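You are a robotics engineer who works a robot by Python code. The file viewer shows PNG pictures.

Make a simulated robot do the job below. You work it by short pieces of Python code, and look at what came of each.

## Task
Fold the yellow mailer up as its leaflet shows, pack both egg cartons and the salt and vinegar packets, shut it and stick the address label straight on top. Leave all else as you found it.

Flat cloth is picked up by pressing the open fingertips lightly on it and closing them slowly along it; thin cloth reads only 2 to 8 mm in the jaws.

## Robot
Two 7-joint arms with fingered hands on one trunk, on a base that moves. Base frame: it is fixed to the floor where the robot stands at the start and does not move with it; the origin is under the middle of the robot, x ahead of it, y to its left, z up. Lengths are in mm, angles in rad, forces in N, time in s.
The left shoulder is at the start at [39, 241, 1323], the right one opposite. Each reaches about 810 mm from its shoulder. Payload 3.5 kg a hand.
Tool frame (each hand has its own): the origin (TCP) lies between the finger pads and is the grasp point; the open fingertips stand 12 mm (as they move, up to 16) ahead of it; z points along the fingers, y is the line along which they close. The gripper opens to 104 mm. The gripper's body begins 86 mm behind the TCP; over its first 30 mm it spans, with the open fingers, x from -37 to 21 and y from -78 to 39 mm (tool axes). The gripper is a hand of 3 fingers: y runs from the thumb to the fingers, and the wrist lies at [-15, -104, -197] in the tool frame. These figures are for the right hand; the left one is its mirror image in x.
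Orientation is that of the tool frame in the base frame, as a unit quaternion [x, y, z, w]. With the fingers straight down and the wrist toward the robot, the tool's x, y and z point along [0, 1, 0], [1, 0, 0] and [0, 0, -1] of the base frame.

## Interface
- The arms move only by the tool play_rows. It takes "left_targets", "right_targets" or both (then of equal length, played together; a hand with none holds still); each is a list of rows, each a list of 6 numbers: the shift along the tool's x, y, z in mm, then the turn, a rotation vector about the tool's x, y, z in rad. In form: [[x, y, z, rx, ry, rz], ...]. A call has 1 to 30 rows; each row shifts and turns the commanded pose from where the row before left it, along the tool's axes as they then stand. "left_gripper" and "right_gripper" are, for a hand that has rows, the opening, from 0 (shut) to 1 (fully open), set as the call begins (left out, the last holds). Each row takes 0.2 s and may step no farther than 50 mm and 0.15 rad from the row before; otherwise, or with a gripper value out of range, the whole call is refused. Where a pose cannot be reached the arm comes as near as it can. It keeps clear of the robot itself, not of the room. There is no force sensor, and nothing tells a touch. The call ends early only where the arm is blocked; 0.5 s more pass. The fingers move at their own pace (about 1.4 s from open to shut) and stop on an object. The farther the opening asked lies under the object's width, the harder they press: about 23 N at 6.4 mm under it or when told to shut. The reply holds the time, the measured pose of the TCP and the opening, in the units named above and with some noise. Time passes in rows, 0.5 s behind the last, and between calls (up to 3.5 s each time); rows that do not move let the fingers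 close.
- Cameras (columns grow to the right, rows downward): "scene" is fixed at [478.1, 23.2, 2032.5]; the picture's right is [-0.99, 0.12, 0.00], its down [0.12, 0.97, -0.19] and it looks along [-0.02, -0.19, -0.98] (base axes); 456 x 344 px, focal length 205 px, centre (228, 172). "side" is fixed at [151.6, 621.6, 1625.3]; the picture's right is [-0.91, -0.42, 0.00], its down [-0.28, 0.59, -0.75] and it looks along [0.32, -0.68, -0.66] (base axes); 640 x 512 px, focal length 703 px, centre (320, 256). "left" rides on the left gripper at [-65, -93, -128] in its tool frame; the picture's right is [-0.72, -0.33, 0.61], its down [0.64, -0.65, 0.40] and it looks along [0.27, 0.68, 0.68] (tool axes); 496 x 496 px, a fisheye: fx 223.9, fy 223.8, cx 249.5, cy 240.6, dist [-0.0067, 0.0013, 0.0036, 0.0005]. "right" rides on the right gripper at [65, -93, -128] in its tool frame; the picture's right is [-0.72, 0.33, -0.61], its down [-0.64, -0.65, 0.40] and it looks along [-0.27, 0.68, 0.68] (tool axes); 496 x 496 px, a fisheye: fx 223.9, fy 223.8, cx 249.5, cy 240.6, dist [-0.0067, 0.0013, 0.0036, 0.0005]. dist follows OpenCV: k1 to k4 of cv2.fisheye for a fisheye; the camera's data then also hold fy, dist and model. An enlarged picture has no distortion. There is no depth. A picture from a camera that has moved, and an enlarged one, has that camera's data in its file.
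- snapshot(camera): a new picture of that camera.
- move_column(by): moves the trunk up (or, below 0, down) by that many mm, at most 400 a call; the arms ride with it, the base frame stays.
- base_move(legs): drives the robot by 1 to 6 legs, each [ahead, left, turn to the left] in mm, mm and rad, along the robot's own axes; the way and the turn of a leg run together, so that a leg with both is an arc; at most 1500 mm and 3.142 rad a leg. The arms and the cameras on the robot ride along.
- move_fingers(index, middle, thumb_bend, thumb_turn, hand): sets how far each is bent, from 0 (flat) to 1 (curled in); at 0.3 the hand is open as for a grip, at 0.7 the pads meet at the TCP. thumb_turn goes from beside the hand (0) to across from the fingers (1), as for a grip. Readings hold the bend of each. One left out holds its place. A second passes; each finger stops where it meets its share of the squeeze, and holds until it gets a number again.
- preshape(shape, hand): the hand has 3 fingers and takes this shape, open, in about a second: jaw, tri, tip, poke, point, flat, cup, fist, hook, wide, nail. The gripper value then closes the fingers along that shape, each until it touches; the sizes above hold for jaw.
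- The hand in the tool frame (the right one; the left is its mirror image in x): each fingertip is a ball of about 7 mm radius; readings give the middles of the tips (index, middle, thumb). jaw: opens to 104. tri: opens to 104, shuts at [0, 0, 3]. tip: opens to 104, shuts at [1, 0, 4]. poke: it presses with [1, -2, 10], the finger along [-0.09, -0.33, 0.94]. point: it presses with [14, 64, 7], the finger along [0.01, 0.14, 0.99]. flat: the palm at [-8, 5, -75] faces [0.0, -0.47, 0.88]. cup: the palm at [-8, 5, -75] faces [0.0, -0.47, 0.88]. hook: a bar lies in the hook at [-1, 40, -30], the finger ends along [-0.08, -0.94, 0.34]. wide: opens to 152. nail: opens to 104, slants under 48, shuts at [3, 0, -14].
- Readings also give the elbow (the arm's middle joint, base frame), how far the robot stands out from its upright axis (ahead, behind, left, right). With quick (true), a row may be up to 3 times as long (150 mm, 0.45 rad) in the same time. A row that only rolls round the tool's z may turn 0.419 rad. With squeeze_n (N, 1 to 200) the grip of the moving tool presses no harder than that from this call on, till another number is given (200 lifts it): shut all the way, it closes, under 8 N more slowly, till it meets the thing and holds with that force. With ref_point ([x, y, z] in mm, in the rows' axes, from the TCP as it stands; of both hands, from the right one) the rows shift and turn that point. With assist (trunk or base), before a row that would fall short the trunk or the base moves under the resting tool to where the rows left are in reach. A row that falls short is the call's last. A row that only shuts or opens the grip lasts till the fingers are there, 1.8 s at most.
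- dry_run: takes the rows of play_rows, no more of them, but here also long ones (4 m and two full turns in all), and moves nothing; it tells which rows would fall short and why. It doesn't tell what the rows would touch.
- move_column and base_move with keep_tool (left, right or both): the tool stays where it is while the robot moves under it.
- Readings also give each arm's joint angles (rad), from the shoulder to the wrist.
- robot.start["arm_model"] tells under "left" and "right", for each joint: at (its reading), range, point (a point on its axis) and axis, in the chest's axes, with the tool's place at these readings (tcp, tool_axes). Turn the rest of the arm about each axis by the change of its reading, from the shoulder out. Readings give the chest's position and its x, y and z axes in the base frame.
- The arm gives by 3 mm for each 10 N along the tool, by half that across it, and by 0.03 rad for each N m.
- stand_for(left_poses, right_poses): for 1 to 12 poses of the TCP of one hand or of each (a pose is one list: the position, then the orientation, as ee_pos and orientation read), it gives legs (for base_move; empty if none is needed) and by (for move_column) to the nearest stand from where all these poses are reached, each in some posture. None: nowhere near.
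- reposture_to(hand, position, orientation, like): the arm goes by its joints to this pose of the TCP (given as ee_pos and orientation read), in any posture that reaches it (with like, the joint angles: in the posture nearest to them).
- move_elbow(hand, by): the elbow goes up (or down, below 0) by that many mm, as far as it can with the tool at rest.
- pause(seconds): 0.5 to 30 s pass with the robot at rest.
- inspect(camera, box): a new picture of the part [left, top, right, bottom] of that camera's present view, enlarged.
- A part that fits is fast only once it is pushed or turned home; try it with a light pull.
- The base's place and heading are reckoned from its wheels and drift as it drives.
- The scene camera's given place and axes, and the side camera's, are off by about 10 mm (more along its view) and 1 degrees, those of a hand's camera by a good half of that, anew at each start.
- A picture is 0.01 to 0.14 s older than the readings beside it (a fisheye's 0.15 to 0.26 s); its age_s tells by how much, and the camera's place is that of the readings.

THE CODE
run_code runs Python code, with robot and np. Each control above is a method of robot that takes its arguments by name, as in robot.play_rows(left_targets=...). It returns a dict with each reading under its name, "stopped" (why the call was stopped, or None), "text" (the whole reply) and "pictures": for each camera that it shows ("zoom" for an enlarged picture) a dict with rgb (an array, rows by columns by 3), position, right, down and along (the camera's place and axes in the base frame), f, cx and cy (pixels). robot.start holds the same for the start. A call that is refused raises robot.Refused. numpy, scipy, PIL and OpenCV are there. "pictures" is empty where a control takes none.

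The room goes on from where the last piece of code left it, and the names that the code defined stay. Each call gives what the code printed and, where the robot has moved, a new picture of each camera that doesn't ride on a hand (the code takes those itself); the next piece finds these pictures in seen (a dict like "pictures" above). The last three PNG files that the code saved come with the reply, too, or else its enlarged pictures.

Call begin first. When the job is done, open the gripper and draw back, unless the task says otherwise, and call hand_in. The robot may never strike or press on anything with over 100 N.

Request:
begin()

```text
The code runs in /workdir/runs/start0.
time_s: 0.0
left_ee_pos: [449.4, 442.1, 1064.9]
left_orientation: [0.707, 0.707, 0.0, 0.0]
left_width: 103.8
left_shape: jaw
left_bend: [0.3, 0.3, 0.3, 0.97]
left_fingertips: [[-6.4, 57.5, 3.3], [11.2, 59.3, 4.5], [0.2, -59.0, 2.0]]
left_joint angles: [0.258, 0.695, 0.298, 1.922, 0.747, -1.588, 0.007]
left_elbow: [109.3, 441.3, 1106.7]
right_ee_pos: [217.4, -545.4, 1026.6]
right_orientation: [0.707, 0.707, 0.0, -0.001]
right_width: 103.3
right_shape: jaw
right_bend: [0.3, 0.3, 0.3, 0.97]
right_fingertips: [[5.8, 58.1, 2.5], [-11.3, 59.2, 4.3], [0.1, -58.8, 2.2]]
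right_joint angles: [-0.564, 0.515, 1.145, 2.077, 1.206, -1.475, -0.475]
right_elbow: [-96.5, -413.2, 1108.8]
trunk travel left (down, up): [-418.0, 336.0]
robot x, y, heading: [0.0, -3.9, -0.0]
stands out: [525.0, 240.0, 520.0, 610.0]
chest position: [19.1, -0.6, 1322.7]
chest axes: [[0.9986, 0.0, -0.0526], [0.0, 1.0, 0.0], [0.0526, 0.0, 0.9986]]
at 0 s; pictures: scene, side
```

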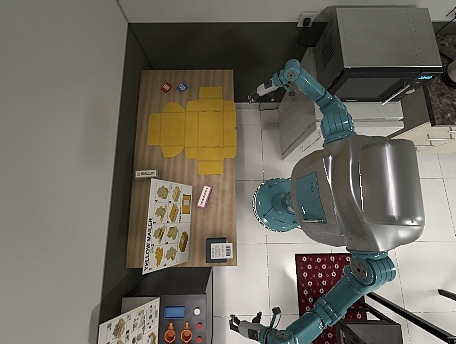

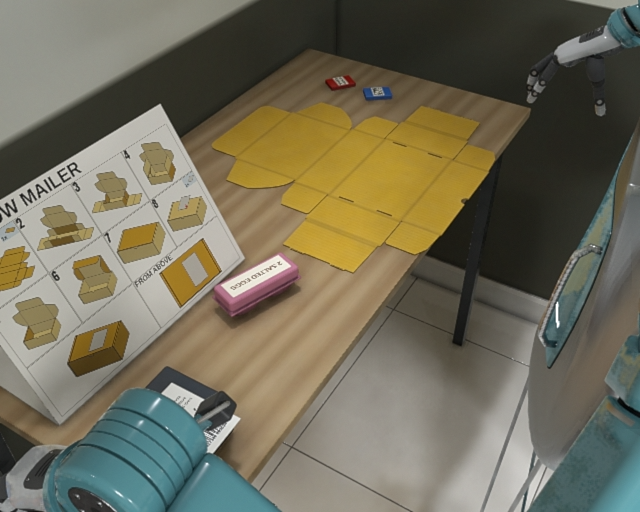

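```python
import json
print(robot.start.keys())
print({k:(v if k not in('pictures',) else None) for k,v in robot.start.items()})
for c,p in robot.start['pictures'].items():
    print(c,{k:v for k,v in p.items() if k!='rgb'})
r=robot.inspect(camera='side',box=[0,90,260,430])
r2=robot.inspect(camera='scene',box=[125,60,245,180])
r3=robot.inspect(camera='scene',box=[125,160,245,280])
```

```text
dict_keys(['stopped', 'text', 'time_s', 'left_ee_pos', 'left_orientation', 'left_width', 'left_shape', 'left_bend', 'left_fingertips', 'left_joint angles', 'left_elbow', 'right_ee_pos', 'right_orientation', 'right_width', 'right_shape', 'right_bend', 'right_fingertips', 'right_joint angles', 'right_elbow', 'trunk travel left (down, up)', 'robot x, y, heading', 'stands out', 'chest position', 'chest axes', 'pictures', 'arm_model'])
{'stopped': None, 'text': 'time_s: 0.0\nleft_ee_pos: [449.4, 442.1, 1064.9]\nleft_orientation: [0.707, 0.707, 0.0, 0.0]\nleft_width: 103.8\nleft_shape: jaw\nleft_bend: [0.3, 0.3, 0.3, 0.97]\nleft_fingertips: [[-6.4, 57.5, 3.3], [11.2, 59.3, 4.5], [0.2, -59.0, 2.0]]\nleft_joint angles: [0.258, 0.695, 0.298, 1.922, 0.747, -1.588, 0.007]\nleft_elbow: [109.3, 441.3, 1106.7]\nright_ee_pos: [217.4, -545.4, 1026.6]\nright_orientation: [0.707, 0.707, 0.0, -0.001]\nright_width: 103.3\nright_shape: jaw\nright_bend: [0.3, 0.3, 0.3, 0.97]\nright_fingertips: [[5.8, 58.1, 2.5], [-11.3, 59.2, 4.3], [0.1, -58.8, 2.2]]\nright_joint angles: [-0.564, 0.515, 1.145, 2.077, 1.206, -1.475, -0.475]\nright_elbow: [-96.5, -413.2, 1108.8]\ntrunk travel left (down, up): [-418.0, 336.0]\nrobot x, y, heading: [0.0, -3.9, -0.0]\nstands out: [525.0, 240.0, 520.0, 610.0]\nchest position: [19.1, -0.6, 1322.7]\nchest axes: [[0.9986, 0.0, -0.0526], [0.0, 1.0, 0.0], [0.0526, 0.0, 0.9986]]',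 'time_s': 0.0, 'left_ee_pos': [449.4, 442.1, 1064.9], 'left_orientation': [0.707, 0.707, 0.0, 0.0], 'left_width': 103.8, 'left_shape': 'jaw', 'left_bend': [0.3, 0.3, 0.3, 0.97], 'left_fingertips': [[-6.4, 57.5, 3.3], [11.2, 59.3, 4.5], [0.2, -59.0, 2.0]], 'left_joint angles': [0.258, 0.695, 0.298, 1.922, 0.747, -1.588, 0.007], 'left_elbow': [109.3, 441.3, 1106.7], 'right_ee_pos': [217.4, -545.4, 1026.6], 'right_orientation': [0.707, 0.707, 0.0, -0.001], 'right_width': 103.3, 'right_shape': 'jaw', 'right_bend': [0.3, 0.3, 0.3, 0.97], 'right_fingertips': [[5.8, 58.1, 2.5], [-11.3, 59.2, 4.3], [0.1, -58.8, 2.2]], 'right_joint angles': [-0.564, 0.515, 1.145, 2.077, 1.206, -1.475, -0.475], 'right_elbow': [-96.5, -413.2, 1108.8], 'trunk travel left (down, up)': [-418.0, 336.0], 'robot x, y, heading': [0.0, -3.9, -0.0], 'stands out': [525.0, 240.0, 520.0, 610.0], 'chest position': [19.1, -0.6, 1322.7], 'chest axes': [[0.9986, 0.0, -0.0526], [0.0, 1.0, 0.0], [0.0526, 0.0, 0.9986]], 'pictures': None, 'arm_model': {'left': {'at': [0.25901, 0.69447, 0.29915, 1.92231, 0.74665, -1.58877, 0.00768], 'range': [[-1.15192, 2.96706], [-0.40143, 2.56563], [-2.56563, 2.56563], [0.03491, 2.51327], [-2.86234, 2.86234], [-2.00713, 2.00713], [-3.00197, 3.00197]], 'point': [[20.0, 173.5, 0.0], [20.0, 240.5, 0.0], [37.8, 298.4, -67.2], [104.5, 440.1, -211.7], [185.7, 458.9, -169.0], [328.4, 457.4, -44.7], [363.8, 457.4, -86.8]], 'axis': [[0.0, -1.0, 0.0], [0.9666, 0.0, 0.2562], [-0.1968, -0.64, 0.7427], [0.4415, -0.7342, -0.5157], [-0.7541, 0.0077, -0.6567], [-0.0061, -1.0, -0.0048], [-0.643, 0.0002, 0.7658]], 'slides': [False, False, False, False, False, False, False], 'tcp': [443.1, 442.3, -236.2], 'tool_axes': [[0.0001, 1.0, -0.0002], [0.9986, -0.0001, 0.0527], [0.0527, -0.0002, -0.9986]]}, 'right':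 {'at': [-0.56322, 0.5154, 1.14511, 2.07642, 1.20515, -1.47428, -0.47421], 'range': [[-1.15192, 2.96706], [-0.40143, 2.56563], [-2.56563, 2.56563], [0.03491, 2.51327], [-2.86234, 2.86234], [-2.00713, 2.00713], [-3.00197, 3.00197]], 'point': [[20.0, -173.5, 0.0], [20.0, -240.5, 0.0], [-22.0, -285.1, -66.6], [-103.2, -412.0, -217.3], [-40.7, -475.9, -189.4], [99.4, -561.9, -95.6], [134.8, -561.9, -137.7]], 'axis': [[0.0, -1.0, 0.0], [-0.8456, 0.0, 0.5339], [-0.4645, -0.4929, -0.7357], [-0.6615, -0.3593, 0.6583], [0.7401, -0.4545, 0.4956], [-0.3497, -0.8896, -0.2938], [0.643, 0.0002, -0.7659]], 'slides': [False, False, False, False, False, False, False], 'tcp': [214.1, -546.8, -287.1], 'tool_axes': [[-0.0001, 1.0, 0.0002], [0.9986, 0.0, 0.0526], [0.0526, 0.0002, -0.9986]]}}}
scene {'position': array([ 478.1,   23.2, 2032.5]), 'right': array([-0.9923,  0.1235,  0.    ]), 'down': array([ 0.1213,  0.9746, -0.1881]), 'along': array([-0.0232, -0.1867, -0.9821]), 'f': 205.1, 'cx': 228.0, 'cy': 172.0, 'age_s': 0.062}
right {'position': array([ 125.4, -482.8, 1155.3]), 'right': array([ 0.3267, -0.7197,  0.6126]), 'down': array([-0.6534, -0.6403, -0.4039]), 'along': array([ 0.6829, -0.2683, -0.6794]), 'f': 223.9, 'cx': 249.5, 'cy': 240.6, 'fy': 223.8, 'dist': array([-0.0067,  0.0013,  0.0036,  0.0005]), 'model': 'fisheye', 'age_s': 0.209}
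left {'position': array([ 355.9,  377. , 1193. ]), 'right': array([-0.3254, -0.7187, -0.6144]), 'down': array([-0.6518,  0.6412, -0.405 ]), 'along': array([ 0.6851,  0.2687, -0.6771]), 'f': 223.9, 'cx': 249.5, 'cy': 240.6, 'fy': 223.8, 'dist': array([-0.0067,  0.0013,  0.0036,  0.0005]), 'model': 'fisheye', 'age_s': 0.219}
side {'position': array([ 151.6,  621.6, 1625.3]), 'right': array([-0.9058, -0.4238,  0.    ]), 'down': array([-0.2781,  0.5944, -0.7546]), 'along': array([ 0.3198, -0.6835, -0.6562]), 'f': 703.4, 'cx': 320.0, 'cy': 256.0, 'age_s': 0.075}
at 0 s; pictures: 002_zoom.png, 003_zoom.png, 004_zoom.png
```

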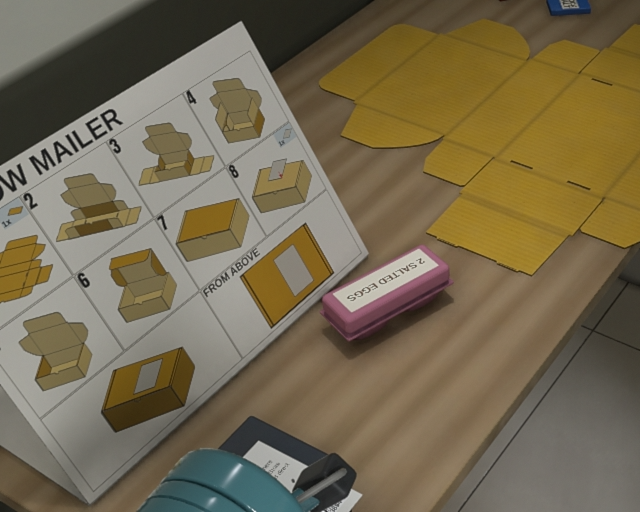

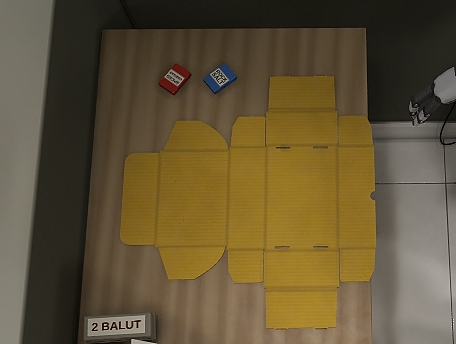

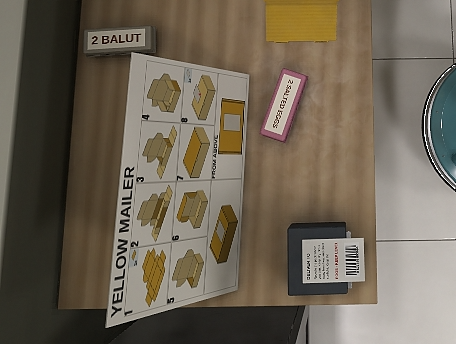

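```python
r=robot.inspect(camera='side',box=[0,170,120,290])
r=robot.inspect(camera='side',box=[85,120,205,240])
r=robot.inspect(camera='side',box=[0,240,140,380])
```

```text
at 0 s; pictures: 005_zoom.png, 006_zoom.png, 007_zoom.png
```

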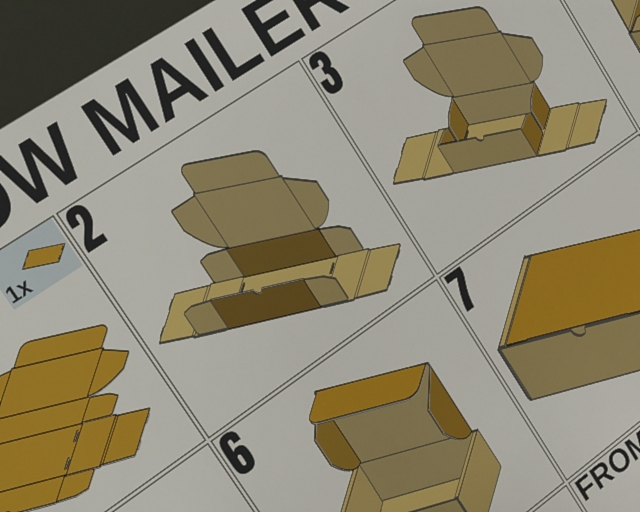

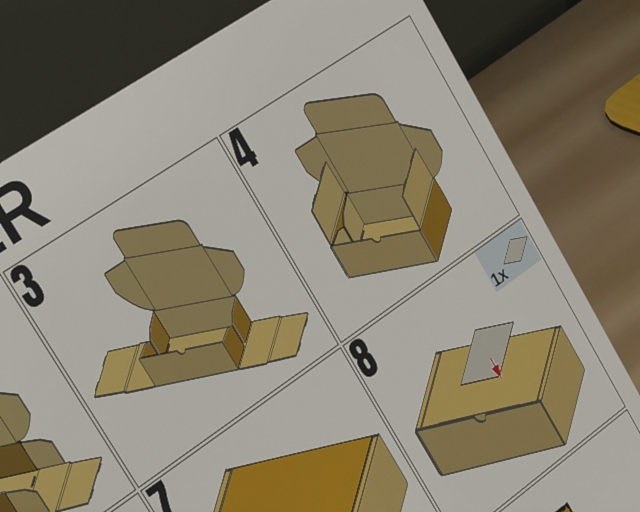

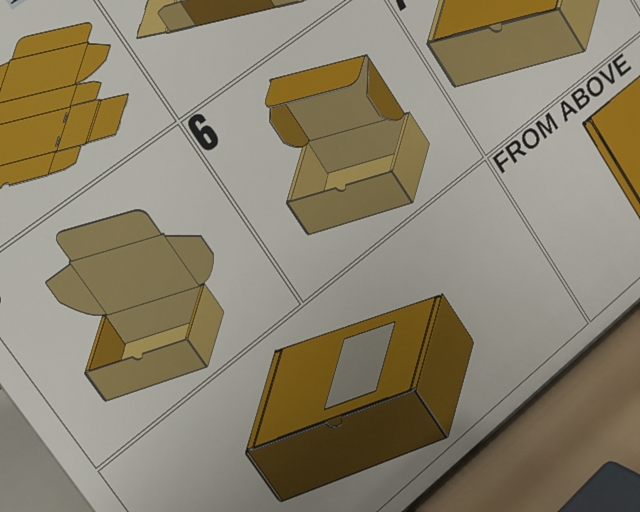

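```python
r=robot.inspect(camera='side',box=[110,180,240,310])
r=robot.inspect(camera='side',box=[310,55,410,125])
r=robot.inspect(camera='scene',box=[195,225,245,275])
```

```text
at 0 s; pictures: 008_zoom.png, 009_zoom.png, 010_zoom.png
```

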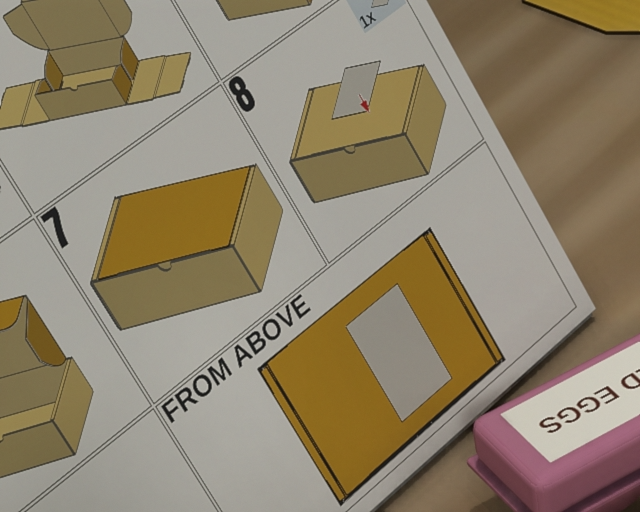

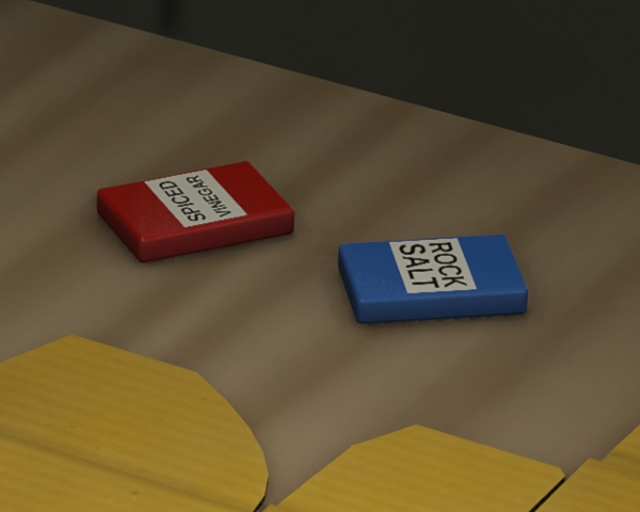

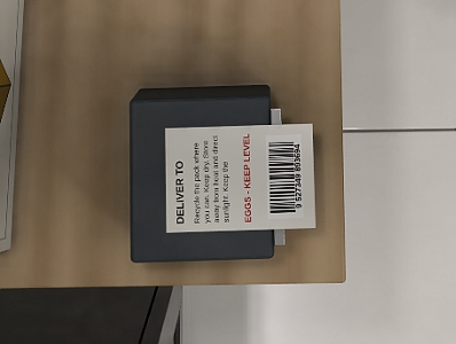

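```python
import time, os, cv2
print(os.getcwd(), os.listdir('.'))
from PIL import Image, ImageDraw
from scipy.spatial.transform import Rotation as Rot
np.set_printoptions(precision=2,suppress=True,linewidth=160)
def ray(p,u,v):
    if p.get('model')=='fisheye':
        K=np.array([[p['f'],0,p['cx']],[0,p['fy'],p['cy']],[0,0,1.]])
        x=(u-p['cx'])/p['f']; y=(v-p['cy'])/p['fy']
        td=np.hypot(x,y); th=td; k=p['dist']
        for i in range(10):
            th=td/(1+k[0]*th**2+k[1]*th**4+k[2]*th**6+k[3]*th**8)
        s=np.sin(th)/max(td,1e-9)
        d=p['right']*x*s+p['down']*y*s+p['along']*np.cos(th)
    else:
        d=p['right']*(u-p['cx'])/p['f']+p['down']*(v-p['cy'])/p.get('fy',p['f'])+p['along']
    return np.array(p['position'],float),d/np.linalg.norm(d)
def proj(p,X):
    d=np.array(X,float)-p['position']
    x,y,z=d@p['right'],d@p['down'],d@p['along']
    if p.get('model')=='fisheye':
        r=np.hypot(x,y); th=np.arctan2(r,z); k=p['dist']
        td=th*(1+k[0]*th**2+k[1]*th**4+k[2]*th**6+k[3]*th**8)
        return np.array([p['cx']+p['f']*td*x/r,p['cy']+p['fy']*td*y/r])
    return np.array([p['cx']+p['f']*x/z,p['cy']+p.get('fy',p['f'])*y/z])
def onz(p,u,v,z):
    o,d=ray(p,u,v); return o+d*(z-o[2])/d[2]
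def tri(*obs):
    A=np.zeros((3,3));b=np.zeros(3);rs=[]
    for p,u,v in obs:
        o,d=ray(p,u,v);M=np.eye(3)-np.outer(d,d);A+=M;b+=M@o;rs.append((M,o))
    X=np.linalg.solve(A,b)
    return X,[round(float(np.linalg.norm(M@(X-o))),1) for M,o in rs]
def save(p,name,s=1):
    im=Image.fromarray(p['rgb'] if isinstance(p,dict) else p)
    if s!=1: im=im.resize((int(im.width*s),int(im.height*s)),Image.BICUBIC)
    im.save(name)
def zoom(cam,box):
    return robot.inspect(camera=cam,box=list(map(int,box)))['pictures']['zoom']
Za=zoom('scene',[140,80,245,180]); Zb=zoom('side',[200,60,510,300])
for z in (Za,Zb): print(z['rgb'].shape,{k:v for k,v in z.items() if k!='rgb'})
save(Za,'a.png',2); save(Zb,'b.png',2)
```

```text
/workdir/runs/start0 ['now.json', '.link', '.new', '.mark', '.shown', 'printed.txt', 'pics']
(344, 456, 3) {'position': array([ 478.1,   23.2, 2032.5]), 'right': array([-0.99,  0.12,  0.  ]), 'down': array([ 0.12,  0.97, -0.19]), 'along': array([-0.02, -0.19, -0.98]), 'f': 705.4, 'cx': 350.1, 'cy': 316.5, 'age_s': 0.062}
(512, 640, 3) {'position': array([ 151.6,  621.6, 1625.3]), 'right': array([-0.91, -0.42,  0.  ]), 'down': array([-0.28,  0.59, -0.75]), 'along': array([ 0.32, -0.68, -0.66]), 'f': 1452.1, 'cx': 247.7, 'cy': 412.9, 'age_s': 0.075}
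at 0 s; pictures: a.png, b.png
```

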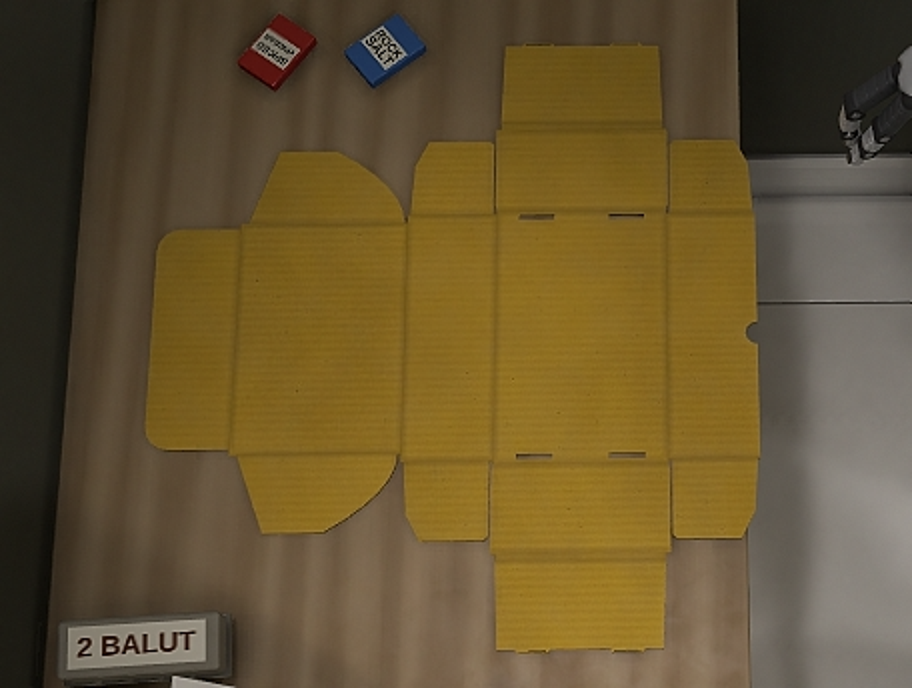

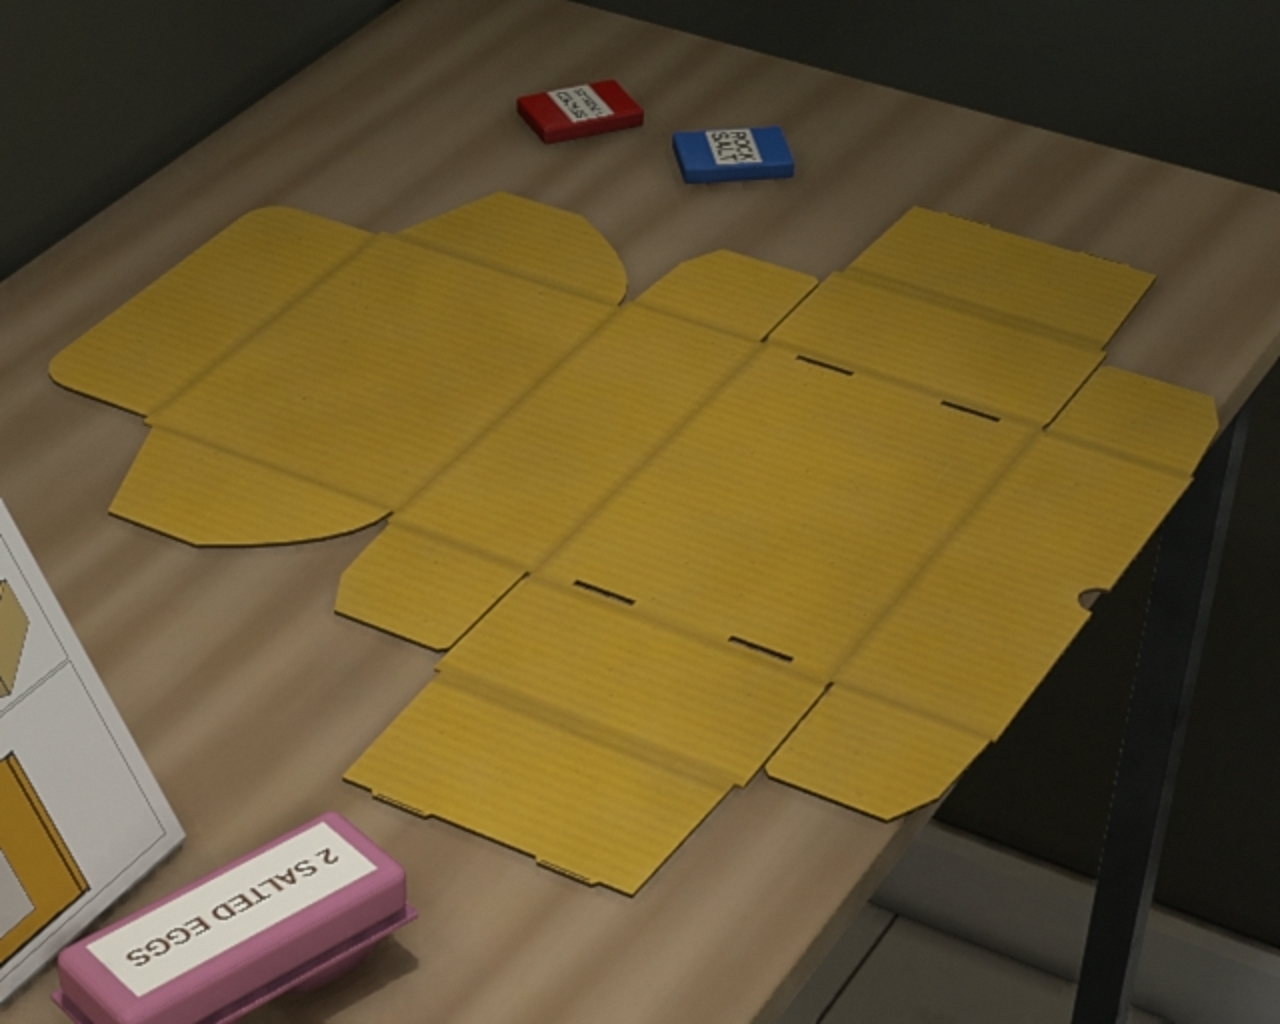

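```python
pts={'floor_BR':((496,215),(765,341)),'floor_FR':((668,213),(1046,429)),'floor_BL':((491,460),(527,574)),'floor_FL':((672,460),(831,684)),
'innerL_B':((497,649),(343,778)),'innerL_F':((664,648),(632,894)),'innerR_B':((505,46),(916,207)),'innerR_F':((658,46),(1156,276)),
'lid_BR':((406,220),(622,304)),'lid_BL':((399,458),(390,514)),'lidflapL':((262,532),(109,512)),'lidflapR':((281,152),(499,192)),
'frontR':((755,213),(1193,477)),'frontL':((759,458),(994,741)),
'lid_FR':((241,226),(381,233)),'lid_FL':((231,453),(146,420)),
'slot1':((519,217),(797,357)),'slot2':((645,215),(999,420)),'slot3':((516,456),(575,582)),'slot4':((646,455),(792,660))}
P={}
for k,(a,b) in pts.items():
    X,e=tri((Za,a[0]/2,a[1]/2),(Zb,b[0]/2,b[1]/2));P[k]=X;print(k,X,e)
```

```text
floor_BR [ 584.45 -625.04  819.39] [4.8, 4.8]
floor_FR [ 426.23 -607.    819.36] [4.2, 4.2]
floor_BL [ 613.02 -390.48  815.34] [3.9, 3.9]
floor_FL [ 452.23 -368.95  818.25] [3.0, 3.0]
innerL_B [ 622.97 -218.07  817.44] [5.2, 5.2]
innerL_F [ 478.62 -199.79  820.34] [4.3, 4.3]
innerR_B [ 559.89 -798.74  816.27] [4.2, 4.2]
innerR_F [ 415.96 -778.95  818.24] [3.3, 3.3]
lid_BR [ 668.34 -631.62  816.95] [4.6, 4.6]
lid_BL [ 692.94 -402.17  818.74] [5.6, 5.6]
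lidflapL [ 819.95 -350.1   815.59] [6.0, 6.0]
lidflapR [ 779.3  -714.72  816.8 ] [4.3, 4.3]
frontR [ 347.22 -596.13  820.01] [2.9, 2.9]
frontL [ 374.07 -361.4   817.84] [3.4, 3.4]
lid_FR [ 820.31 -645.14  816.57] [5.4, 5.4]
lid_FL [ 842.78 -426.04  817.24] [5.5, 5.5]
slot1 [ 564.27 -621.27  817.15] [4.1, 4.1]
slot2 [ 449.11 -607.46  818.37] [2.6, 2.6]
slot3 [ 589.39 -391.02  817.57] [4.7, 4.7]
slot4 [ 474.34 -376.38  819.34] [3.6, 3.6]
at 0 s; pictures: none, as the robot has not moved
```

```python
S=robot.start['pictures']['scene']
z1=zoom('scene',[226,0,456,172]); z2=zoom('scene',[226,130,456,302])
save(z1,'a.png',2); save(z2,'b.png',2)
im=np.hstack([robot.snapshot(camera='left')['pictures']['left']['rgb'],robot.snapshot(camera='right')['pictures']['right']['rgb']]);save(im,'c.png',1.5)
```

```text
at 0 s; pictures: a.png, b.png, c.png
```

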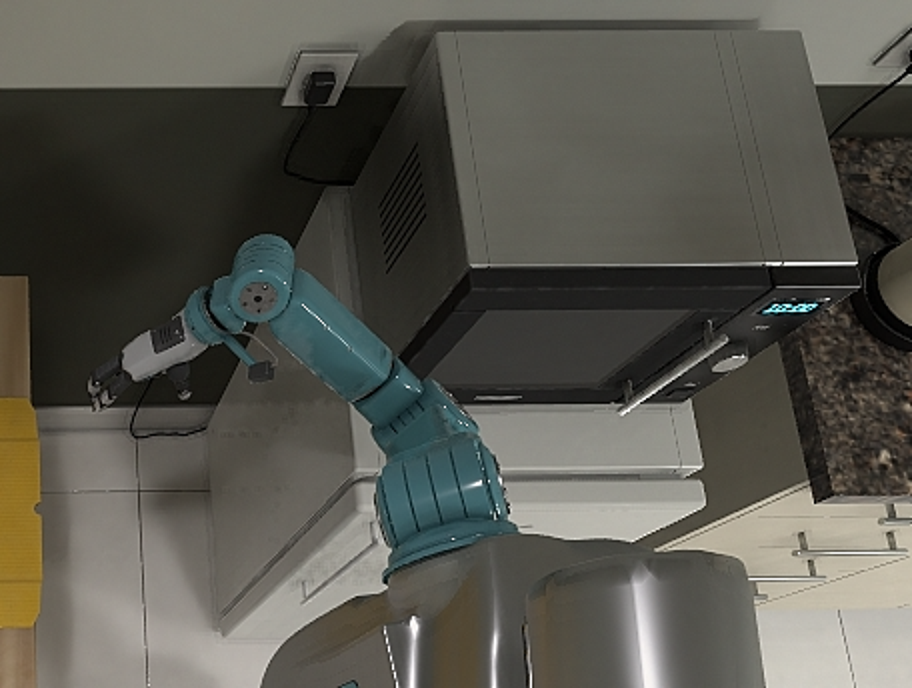

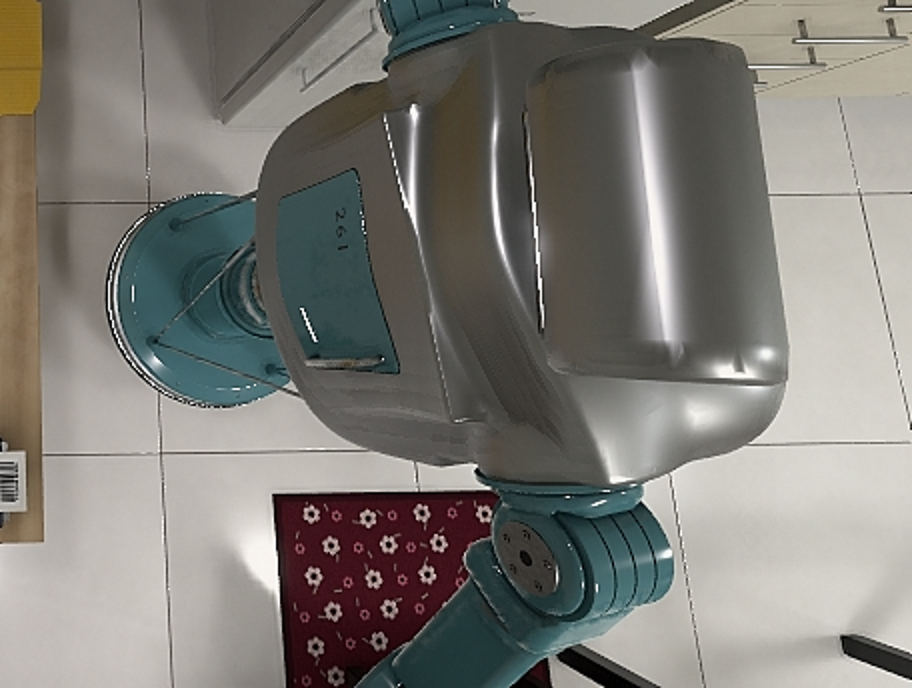

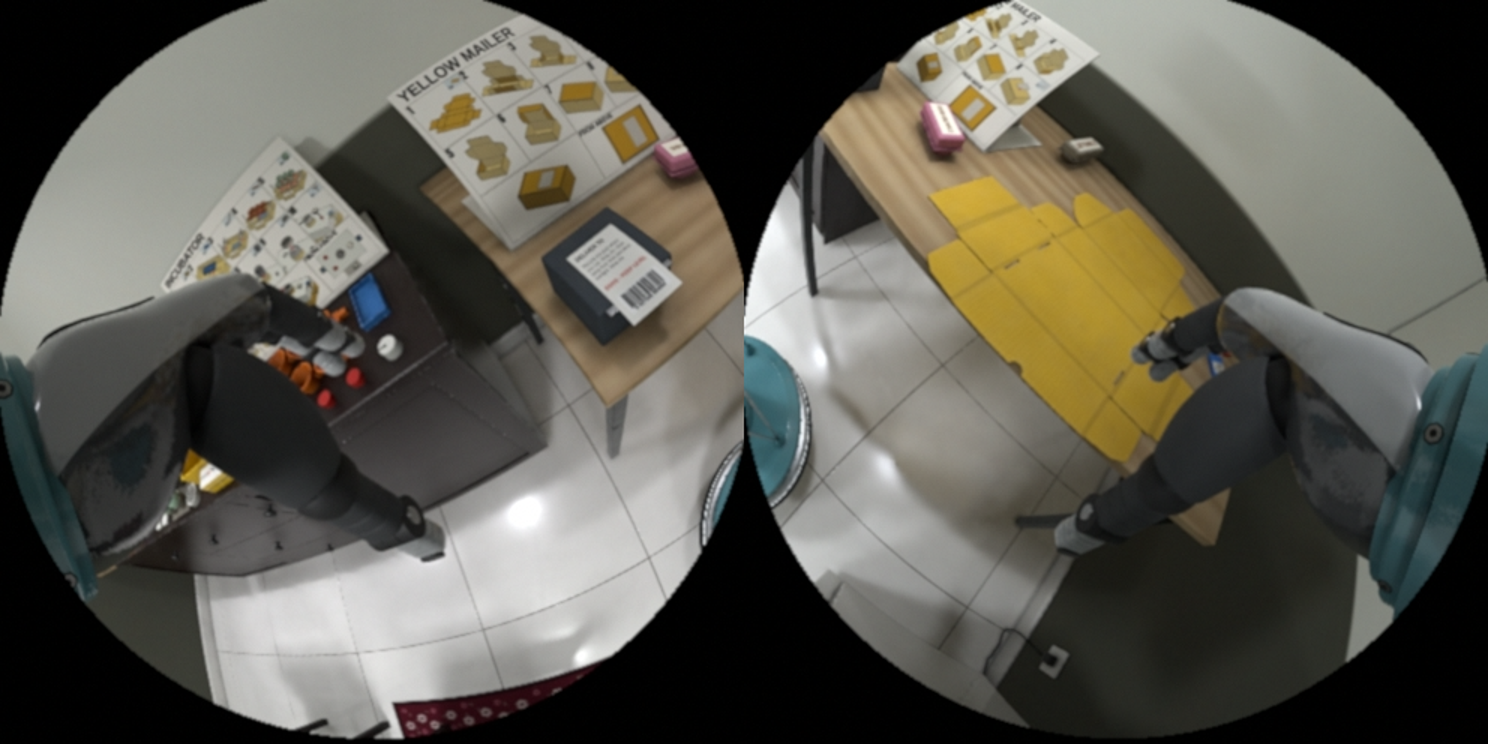

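```python
print('fridge floor corner',onz(z1,222/2,632/2,0), onz(z1,208/2,410/2,0))
for z in (800,850,900): print(z,'fridge top corner',onz(z1,355/2,478/2,z),onz(z1,700/2,478/2,z))
for z in (1100,1150,1200): print(z,'micro top corner',onz(z1,470/2,268/2,z),onz(z1,858/2,265/2,z))
for uv in [(141,69),(233,69),(238,266),(125,267)]: print('table',onz(S,*uv,815))
print('wall floor',onz(z1,100/2,430/2,0))
print('base',onz(z2,108/2,300/2,100),onz(z2,200/2,192/2,100),onz(z2,210/2,408/2,100))
print('mat',onz(z2,272/2,494/2,0))
```

```text
fridge floor corner [-133.11 -425.23    0.  ] [ -202.72 -1043.47     0.  ]
800 fridge top corner [-150.96 -475.83  800.  ] [-706.08 -406.74  800.  ]
850 fridge top corner [-125.44 -455.59  850.  ] [-658.04 -389.3   850.  ]
900 fridge top corner [ -99.92 -435.34  900.  ] [-610.   -371.86  900.  ]
1100 micro top corner [-204.57 -621.54 1100.  ] [-704.21 -563.78 1100.  ]
1150 micro top corner [-167.97 -586.97 1150.  ] [-640.82 -532.3  1150.  ]
1200 micro top corner [-131.36 -552.4  1200.  ] [-577.43 -500.83 1200.  ]
table [ 940.06 -976.06  815.  ]
table [ 329.54 -900.07  815.  ]
table [459.88 326.34 815.  ]
table [1083.09  254.01  815.  ]
wall floor [   97.28 -1021.47     0.  ]
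base [237.94  -5.8  100.  ] [ -19.47 -232.6   100.  ] [ 41.8  264.98 100.  ]
mat [-92.96 489.02   0.  ]
at 0 s; pictures: none, as the robot has not moved
```

```python
lib=r'''
import numpy as np, cv2, time
from PIL import Image, ImageDraw
from scipy.spatial.transform import Rotation as Rot, Slerp
TH0=-0.115
R0=Rot.from_euler('z',TH0).as_matrix()   # room -> base
def A(*a): return np.array(a,float)
def nrm(v): v=np.array(v,float); return v/np.linalg.norm(v)
def Rx(d): return Rot.from_euler('x',d,degrees=True).as_matrix()
def Ry(d): return Rot.from_euler('y',d,degrees=True).as_matrix()
def Rz(d): return Rot.from_euler('z',d,degrees=True).as_matrix()
def Rax(ax,d): return Rot.from_rotvec(nrm(ax)*np.radians(d)).as_matrix()
DOWN=np.array([[0,1,0],[1,0,0],[0,0,-1.]]).T
def roomcam(p):
    q=dict(p)
    for k in('position','right','down','along'): q[k]=R0.T@np.array(p[k],float)
    return q
ST={}; CMD={}
def upd(r):
    for k,v in r.items():
        if k not in('pictures','text'): ST[k]=v
    return r
def meas(h):
    return R0.T@np.array(ST[h+'_ee_pos'],float), R0.T@Rot.from_quat(ST[h+'_orientation']).as_matrix()
def sync(h=None):
    for k in ([h] if h else ['left','right']): CMD[k]=meas(k)
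def tips(h):
    p,R=meas(h); return np.array([p+R@np.array(t) for t in ST[h+'_fingertips']])
def rep(h=None):
    for k in ([h] if h else ['left','right']):
        p,R=meas(k); e=p-CMD[k][0]; a=np.degrees(Rot.from_matrix(R@CMD[k][1].T).as_rotvec())
        print(k,'tcp',p.round(1),'err',e.round(1),a.round(1),'w',ST[k+'_width'],'bend',ST[k+'_bend'],'q',np.round(ST[k+'_joint angles'],2),'elb',(R0.T@np.array(ST[k+'_elbow'])).round(0))
def interp(P0,P1,n):
    rv=Rot.from_matrix(P0[1].T@P1[1]).as_rotvec()
    return [(P0[0]+(P1[0]-P0[0])*i/n,P0[1]@Rot.from_rotvec(rv*i/n).as_matrix()) for i in range(1,n+1)]
def nsteps(P0,P1,step,ast):
    return max(1,int(np.ceil(max(np.linalg.norm(P1[0]-P0[0])/step,Rot.from_matrix(P0[1].T@P1[1]).magnitude()/ast)-1e-6)))
def torows(P0,poses):
    rows=[]
    for P in poses:
        rows.append([float(x) for x in np.r_[P0[1].T@(P[0]-P0[0]),Rot.from_matrix(P0[1].T@P[1]).as_rotvec()]]); P0=P
    return rows
def densify(L,Rr,step,ast):
    W={h:w for h,w in(('left',L),('right',Rr)) if w is not None}
    W={h:([w] if isinstance(w,tuple) else list(w)) for h,w in W.items()}
    m=max(len(w) for w in W.values())
    out={h:[] for h in W}; cur={h:CMD[h] for h in W}
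    for i in range(m):
        tg={}
        for h,w in W.items():
            t=w[min(i,len(w)-1)]
            tg[h]=(np.array(t[0],float) if t[0] is not None else cur[h][0], t[1] if t[1] is not None else cur[h][1])
        n=max(nsteps(cur[h],tg[h],step,ast) for h in W)
        for h in W: out[h]+=interp(cur[h],tg[h],n); cur[h]=tg[h]
    return out
class Stop(Exception): pass
def go(L=None,R=None,step=30,ast=0.12,gl=None,gr=None,hold=0,quiet=True,**kw):
    out=densify(L,R,step,ast)
    for h in out: out[h]+=[out[h][-1]]*hold
    n=len(next(iter(out.values())))
    for i in range(0,n,30):
        a=dict(kw)
        for h in out: a[h+'_targets']=torows(CMD[h],out[h][i:i+30])
        if i==0:
            if gl is not None: a['left_gripper']=gl
            if gr is not None: a['right_gripper']=gr
        r=upd(robot.play_rows(**a))
        for h in out: CMD[h]=out[h][i:i+30][-1]
        if r['stopped']:
            print('STOPPED:',r['stopped']); rep()
            for h in out: sync(h)
            raise Stop(r['stopped'])
    if not quiet: rep()
    return r
def dry(L=None,R=None):
    out=densify(L,R,200,0.5); a={h+'_targets':torows(CMD[h],out[h]) for h in out}
    r=robot.dry_run(**a); return r['text']
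def snap(c): return roomcam(robot.snapshot(camera=c)['pictures'][c])
def zoom(cam,box): return roomcam(robot.inspect(camera=cam,box=[int(round(x)) for x in box])['pictures']['zoom'])
def shape(h,s): return upd(robot.preshape(shape=s,hand=h))
def fing(h,**k): return upd(robot.move_fingers(hand=h,**k))
def wait(s=0.5): return upd(robot.pause(seconds=s))
# arm model
AM=robot.start['arm_model']
def fk(h,q,full=False):
    m=AM[h]; R=np.eye(3); t=np.zeros(3); pts=[]; axs=[]
    for i in range(7):
        p=np.array(m['point'][i]); a=nrm(m['axis'][i])
        pts.append(R@p+t); axs.append(R@a)
        Ri=Rot.from_rotvec(a*(q[i]-m['at'][i])).as_matrix()
        t=t+R@(p-Ri@p); R=R@Ri
    T=(R@np.array(m['tcp'])+t, R@np.array(m['tool_axes']).T)
    return (T,np.array(pts),np.array(axs)) if full else T
def chest(): return R0.T@np.array(ST['chest position']), R0.T@np.array(ST['chest axes']).T
def ik(h,P,q0=None,C=None,it=80,marg=0.05):
    C=C or chest(); q=np.array(q0 if q0 is not None else ST[h+'_joint angles'],float)
    p=C[1].T@(P[0]-C[0]); Rt=C[1].T@P[1]; rg=np.array(AM[h]['range']); lo,hi=rg[:,0]+marg,rg[:,1]-marg
    for i in range(it):
        (x,R),pts,axs=fk(h,q,True)
        e=np.r_[(p-x)/300,Rot.from_matrix(Rt@R.T).as_rotvec()]
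        if np.linalg.norm(e)<1e-3: break
        J=np.vstack([np.cross(axs,x-pts).T/300,axs.T])
        w=np.ones(7)
        for k in range(2):
            Jw=J*w; dq=w*(Jw.T@np.linalg.solve(Jw@Jw.T+0.003*np.eye(6),e))
            w=np.where(((q>=hi-1e-6)&(dq>0))|((q<=lo+1e-6)&(dq<0)),0,w)
        dq*=min(1,0.4/max(1e-9,abs(dq).max())); q=np.clip(q+dq,lo,hi)
    return q,float(np.linalg.norm(e)),C[0]+(C[1]@pts.T).T
'''
open('/workdir/runs/start0/lib.py','w').write(lib); exec(lib)
upd(robot.start); sync(); rep()
Pr={k:R0.T@v for k,v in P.items()}
for k,v in Pr.items(): print(k,v.round(0))
Sr=roomcam(S)
for uv in [(141,69),(233,69),(238,266),(125,267)]: print('table',onz(Sr,*uv,815))
print('fridge',R0.T@A(-133,-425,0),R0.T@A(-100,-435,0),'micro',R0.T@A(-131,-552,0))
print(fk('right',ST['right_joint angles'],True))
```

```text
left tcp [ 395.7  490.7 1064.9] err [0. 0. 0.] [0. 0. 0.] w 103.8 bend [0.3, 0.3, 0.3, 0.97] q [ 0.26  0.7   0.3   1.92  0.75 -1.59  0.01] elb [  58.  451. 1107.]
right tcp [ 278.5 -516.9 1026.6] err [0. 0. 0.] [0. 0. 0.] w 103.3 bend [0.3, 0.3, 0.3, 0.97] q [-0.56  0.52  1.14  2.08  1.21 -1.48 -0.48] elb [ -48. -422. 1109.]
floor_BR [ 652. -554.  819.]
floor_FR [ 493. -554.  819.]
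floor_BL [ 654. -318.  815.]
floor_FL [ 492. -315.  818.]
innerL_B [ 644. -145.  817.]
innerL_F [ 498. -144.  820.]
innerR_B [ 648. -729.  816.]
innerR_F [ 503. -726.  818.]
lid_BR [ 736. -551.  817.]
lid_BL [ 735. -320.  819.]
lidflapL [ 855. -254.  816.]
lidflapR [ 856. -621.  817.]
frontR [ 413. -552.  820.]
frontL [ 413. -316.  818.]
lid_FR [ 889. -547.  817.]
lid_FL [ 886. -327.  817.]
slot1 [ 632. -552.  817.]
slot2 [ 516. -552.  818.]
slot3 [ 630. -321.  818.]
slot4 [ 514. -319.  819.]
table [1045.85 -861.74  815.  ]
table [ 430.65 -856.32  815.  ]
table [419.4  376.95 815.  ]
table [1046.79  376.62  815.  ]
fridge [ -83.35 -437.45    0.  ] [ -49.42 -443.6     0.  ] micro [ -66.79 -563.39    0.  ]
((array([ 213.82, -546.41, -287.29]), array([[-0.  ,  1.  ,  0.05],
       [ 1.  ,  0.  ,  0.  ],
       [ 0.  ,  0.05, -1.  ]])), array([[  20.  , -173.5 ,    0.  ],
       [  20.  , -240.5 ,    0.  ],
       [ -22.06, -285.07,  -66.58],
       [-103.4 , -411.9 , -217.26],
       [ -40.87, -475.78, -189.4 ],
       [  99.31, -561.75,  -95.69],
       [ 134.67, -561.68, -137.82]]), array([[ 0.  , -1.  ,  0.  ],
       [-0.85,  0.  ,  0.53],
       [-0.47, -0.49, -0.74],
       [-0.66, -0.36,  0.66],
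       [ 0.74, -0.45,  0.5 ],
       [-0.35, -0.89, -0.29],
       [ 0.64,  0.  , -0.77]]))
at 0 s; pictures: none, as the robot has not moved
```

```python
go(L=(A(380,340,1080),DOWN),R=(A(400,-300,1080),DOWN),quiet=False)
r=upd(robot.base_move(legs=[[0,0,TH0],[135,0,0],[0,-230,0]]));print(r['text']);sync();rep()
```

```text
left tcp [ 379.3  340.5 1079.6] err [-0.7  0.5 -0.4] [ 0.   0.  -0.1] w 103.8 bend [0.3, 0.3, 0.3, 0.97] q [ 0.3   0.57  0.03  2.3   0.62 -1.78  0.28] elb [  77.  413. 1086.]
right tcp [ 400.2 -302.6 1077.4] err [ 0.2 -2.6 -2.6] [-0.4 -0.1  0.1] w 103.3 bend [0.3, 0.3, 0.3, 0.97] q [ 0.02  0.75  0.23  2.46  0.66 -1.74  0.52] elb [ 108. -440. 1106.]
time_s: 5.8
left_ee_pos: [551.1, 8.5, 1080.3]
left_orientation: [0.784, 0.621, 0.0, 0.0]
left_width: 103.8
left_shape: jaw
left_bend: [0.3, 0.3, 0.3, 0.97]
left_fingertips: [[-6.4, 57.5, 3.3], [11.2, 59.3, 4.5], [0.2, -59.0, 2.0]]
left_joint angles: [0.297, 0.574, 0.031, 2.299, 0.623, -1.784, 0.281]
left_elbow: [278.6, 150.1, 1084.8]
right_ee_pos: [427.0, -623.5, 1077.4]
right_orientation: [0.782, 0.623, 0.0, 0.002]
right_width: 103.3
right_shape: jaw
right_bend: [0.3, 0.3, 0.3, 0.97]
right_fingertips: [[5.8, 58.1, 2.5], [-11.3, 59.2, 4.3], [0.1, -58.8, 2.2]]
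right_joint angles: [0.016, 0.745, 0.232, 2.463, 0.661, -1.737, 0.515]
right_elbow: [111.5, -692.5, 1106.5]
trunk travel left (down, up): [-418.0, 336.0]
robot x, y, heading: [106.0, -239.8, -0.109]
stands out: [493.0, 240.0, 476.0, 526.0]
chest position: [122.9, -240.4, 1324.6]
chest axes: [[0.9923, -0.1119, -0.0525], [0.1121, 0.9937, 0.0008], [0.052, -0.0067, 0.9986]]
left tcp [ 546.5   71.7 1080.3] err [0. 0. 0.] [0. 0. 0.] w 103.8 bend [0.3, 0.3, 0.3, 0.97] q [ 0.3   0.57  0.03  2.3   0.62 -1.78  0.28] elb [ 260.  181. 1085.]
right tcp [ 495.7 -570.4 1077.4] err [0. 0. 0.] [0. 0. 0.] w 103.3 bend [0.3, 0.3, 0.3, 0.97] q [ 0.02  0.74  0.23  2.46  0.66 -1.74  0.52] elb [ 190. -675. 1106.]
at 6 s; pictures: scene, side
```

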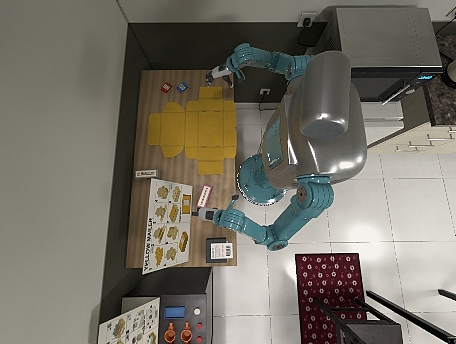

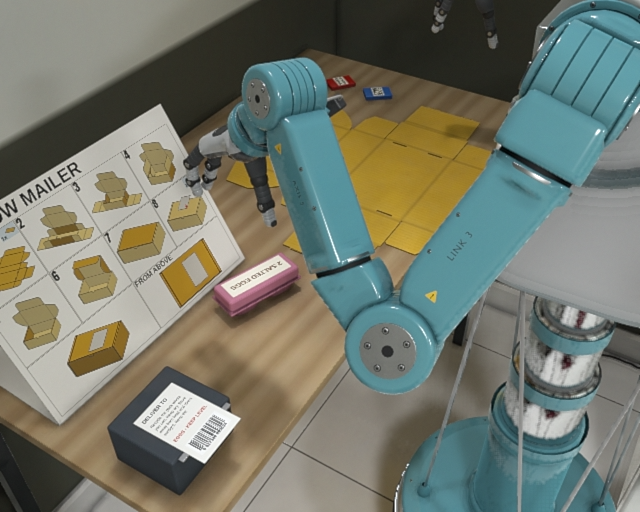

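```python
def frame(z,y):
    z=nrm(z); y=np.array(y,float); y=nrm(y-z*(y@z)); return np.array([np.cross(y,z),y,z]).T
Rh=frame([1,-0.6,0],[0.6,1,0])
print(dry(L=(A(600,0,1150),Rh)))
go(L=(A(600,0,1150),Rh),quiet=False)
SC=snap('scene')
def zat(cam,X,half,p=None):
    p=p or (SC if cam=='scene' else SD); c=proj(p,X); d=(np.array(X)-p['position'])@p['along']; h=half*p['f']/d
    H,W=p['rgb'].shape[:2]; w=h*W/H
    return zoom(cam,[max(0,c[0]-w),max(0,c[1]-h),min(W,c[0]+w),min(H,c[1]+h)])
SD=snap('side')
ims=[];ims2=[]
p,R=meas('left')
HS={}
for s in ['jaw','poke','point','nail']:
    shape('left',s); print(s,ST['left_bend'],ST['left_fingertips'])
    z=zat('scene',p+R@A(0,-30,-80),140); ims.append(z['rgb']); z2=zat('side',p+R@A(0,-30,-80),140); ims2.append(z2['rgb']); HS[s]=(z,z2,meas('left'),tips('left'))
def grid(ims,n=2):
    ims=[i['rgb'] if isinstance(i,dict) else i for i in ims]
    H=max(i.shape[0] for i in ims);W=max(i.shape[1] for i in ims); rows=(len(ims)+n-1)//n
    o=np.zeros((H*rows,W*n,3),np.uint8)
    for k,i in enumerate(ims): o[k//n*H:k//n*H+i.shape[0],k%n*W:k%n*W+i.shape[1]]=i
    return o
save(grid(ims),'a.png',1.5); save(grid(ims2),'b.png')
```

```text
every row is in reach
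left fingertips at the last pose, as now bent (base frame): [[634.0, -25.0, 1155.0], [635.0, -25.0, 1138.0], [562.0, -117.0, 1149.0]]
left tcp [ 600.1   -0.9 1150.4] err [ 0.1 -0.9  0.4] [ 0.1 -0.2  0.3] w 103.8 bend [0.3, 0.3, 0.3, 0.97] q [-0.18  0.26 -0.16  2.34 -0.56 -0.64  2.26] elb [ 127.   92. 1032.]
right tcp [ 495.7 -570.2 1077.4] err [-0.   0.2  0. ] [-0.1  0.1 -0. ] w 103.3 bend [0.3, 0.3, 0.3, 0.97] q [ 0.02  0.74  0.23  2.46  0.66 -1.74  0.52] elb [ 190. -675. 1106.]
jaw [0.3, 0.3, 0.3, 0.97] [[-6.4, 57.5, 3.3], [11.2, 59.3, 4.5], [0.2, -59.0, 2.0]]
poke [0.65, 0.91, 1.0, 0.92] [[-0.6, 6.2, 5.0], [9.7, -4.4, -45.0], [-12.0, 2.1, -37.8]]
point [0.28, 0.96, 0.98, 0.6] [[-14.1, 64.3, 0.5], [10.1, -7.3, -52.1], [-18.9, 33.9, -27.5]]
nail [0.31, 0.94, 0.33, 0.97] [[-1.5, 58.7, 1.5], [8.8, -3.7, -47.7], [-2.5, -54.0, 3.2]]
at 16 s; pictures: scene, side, a.png, b.png
```

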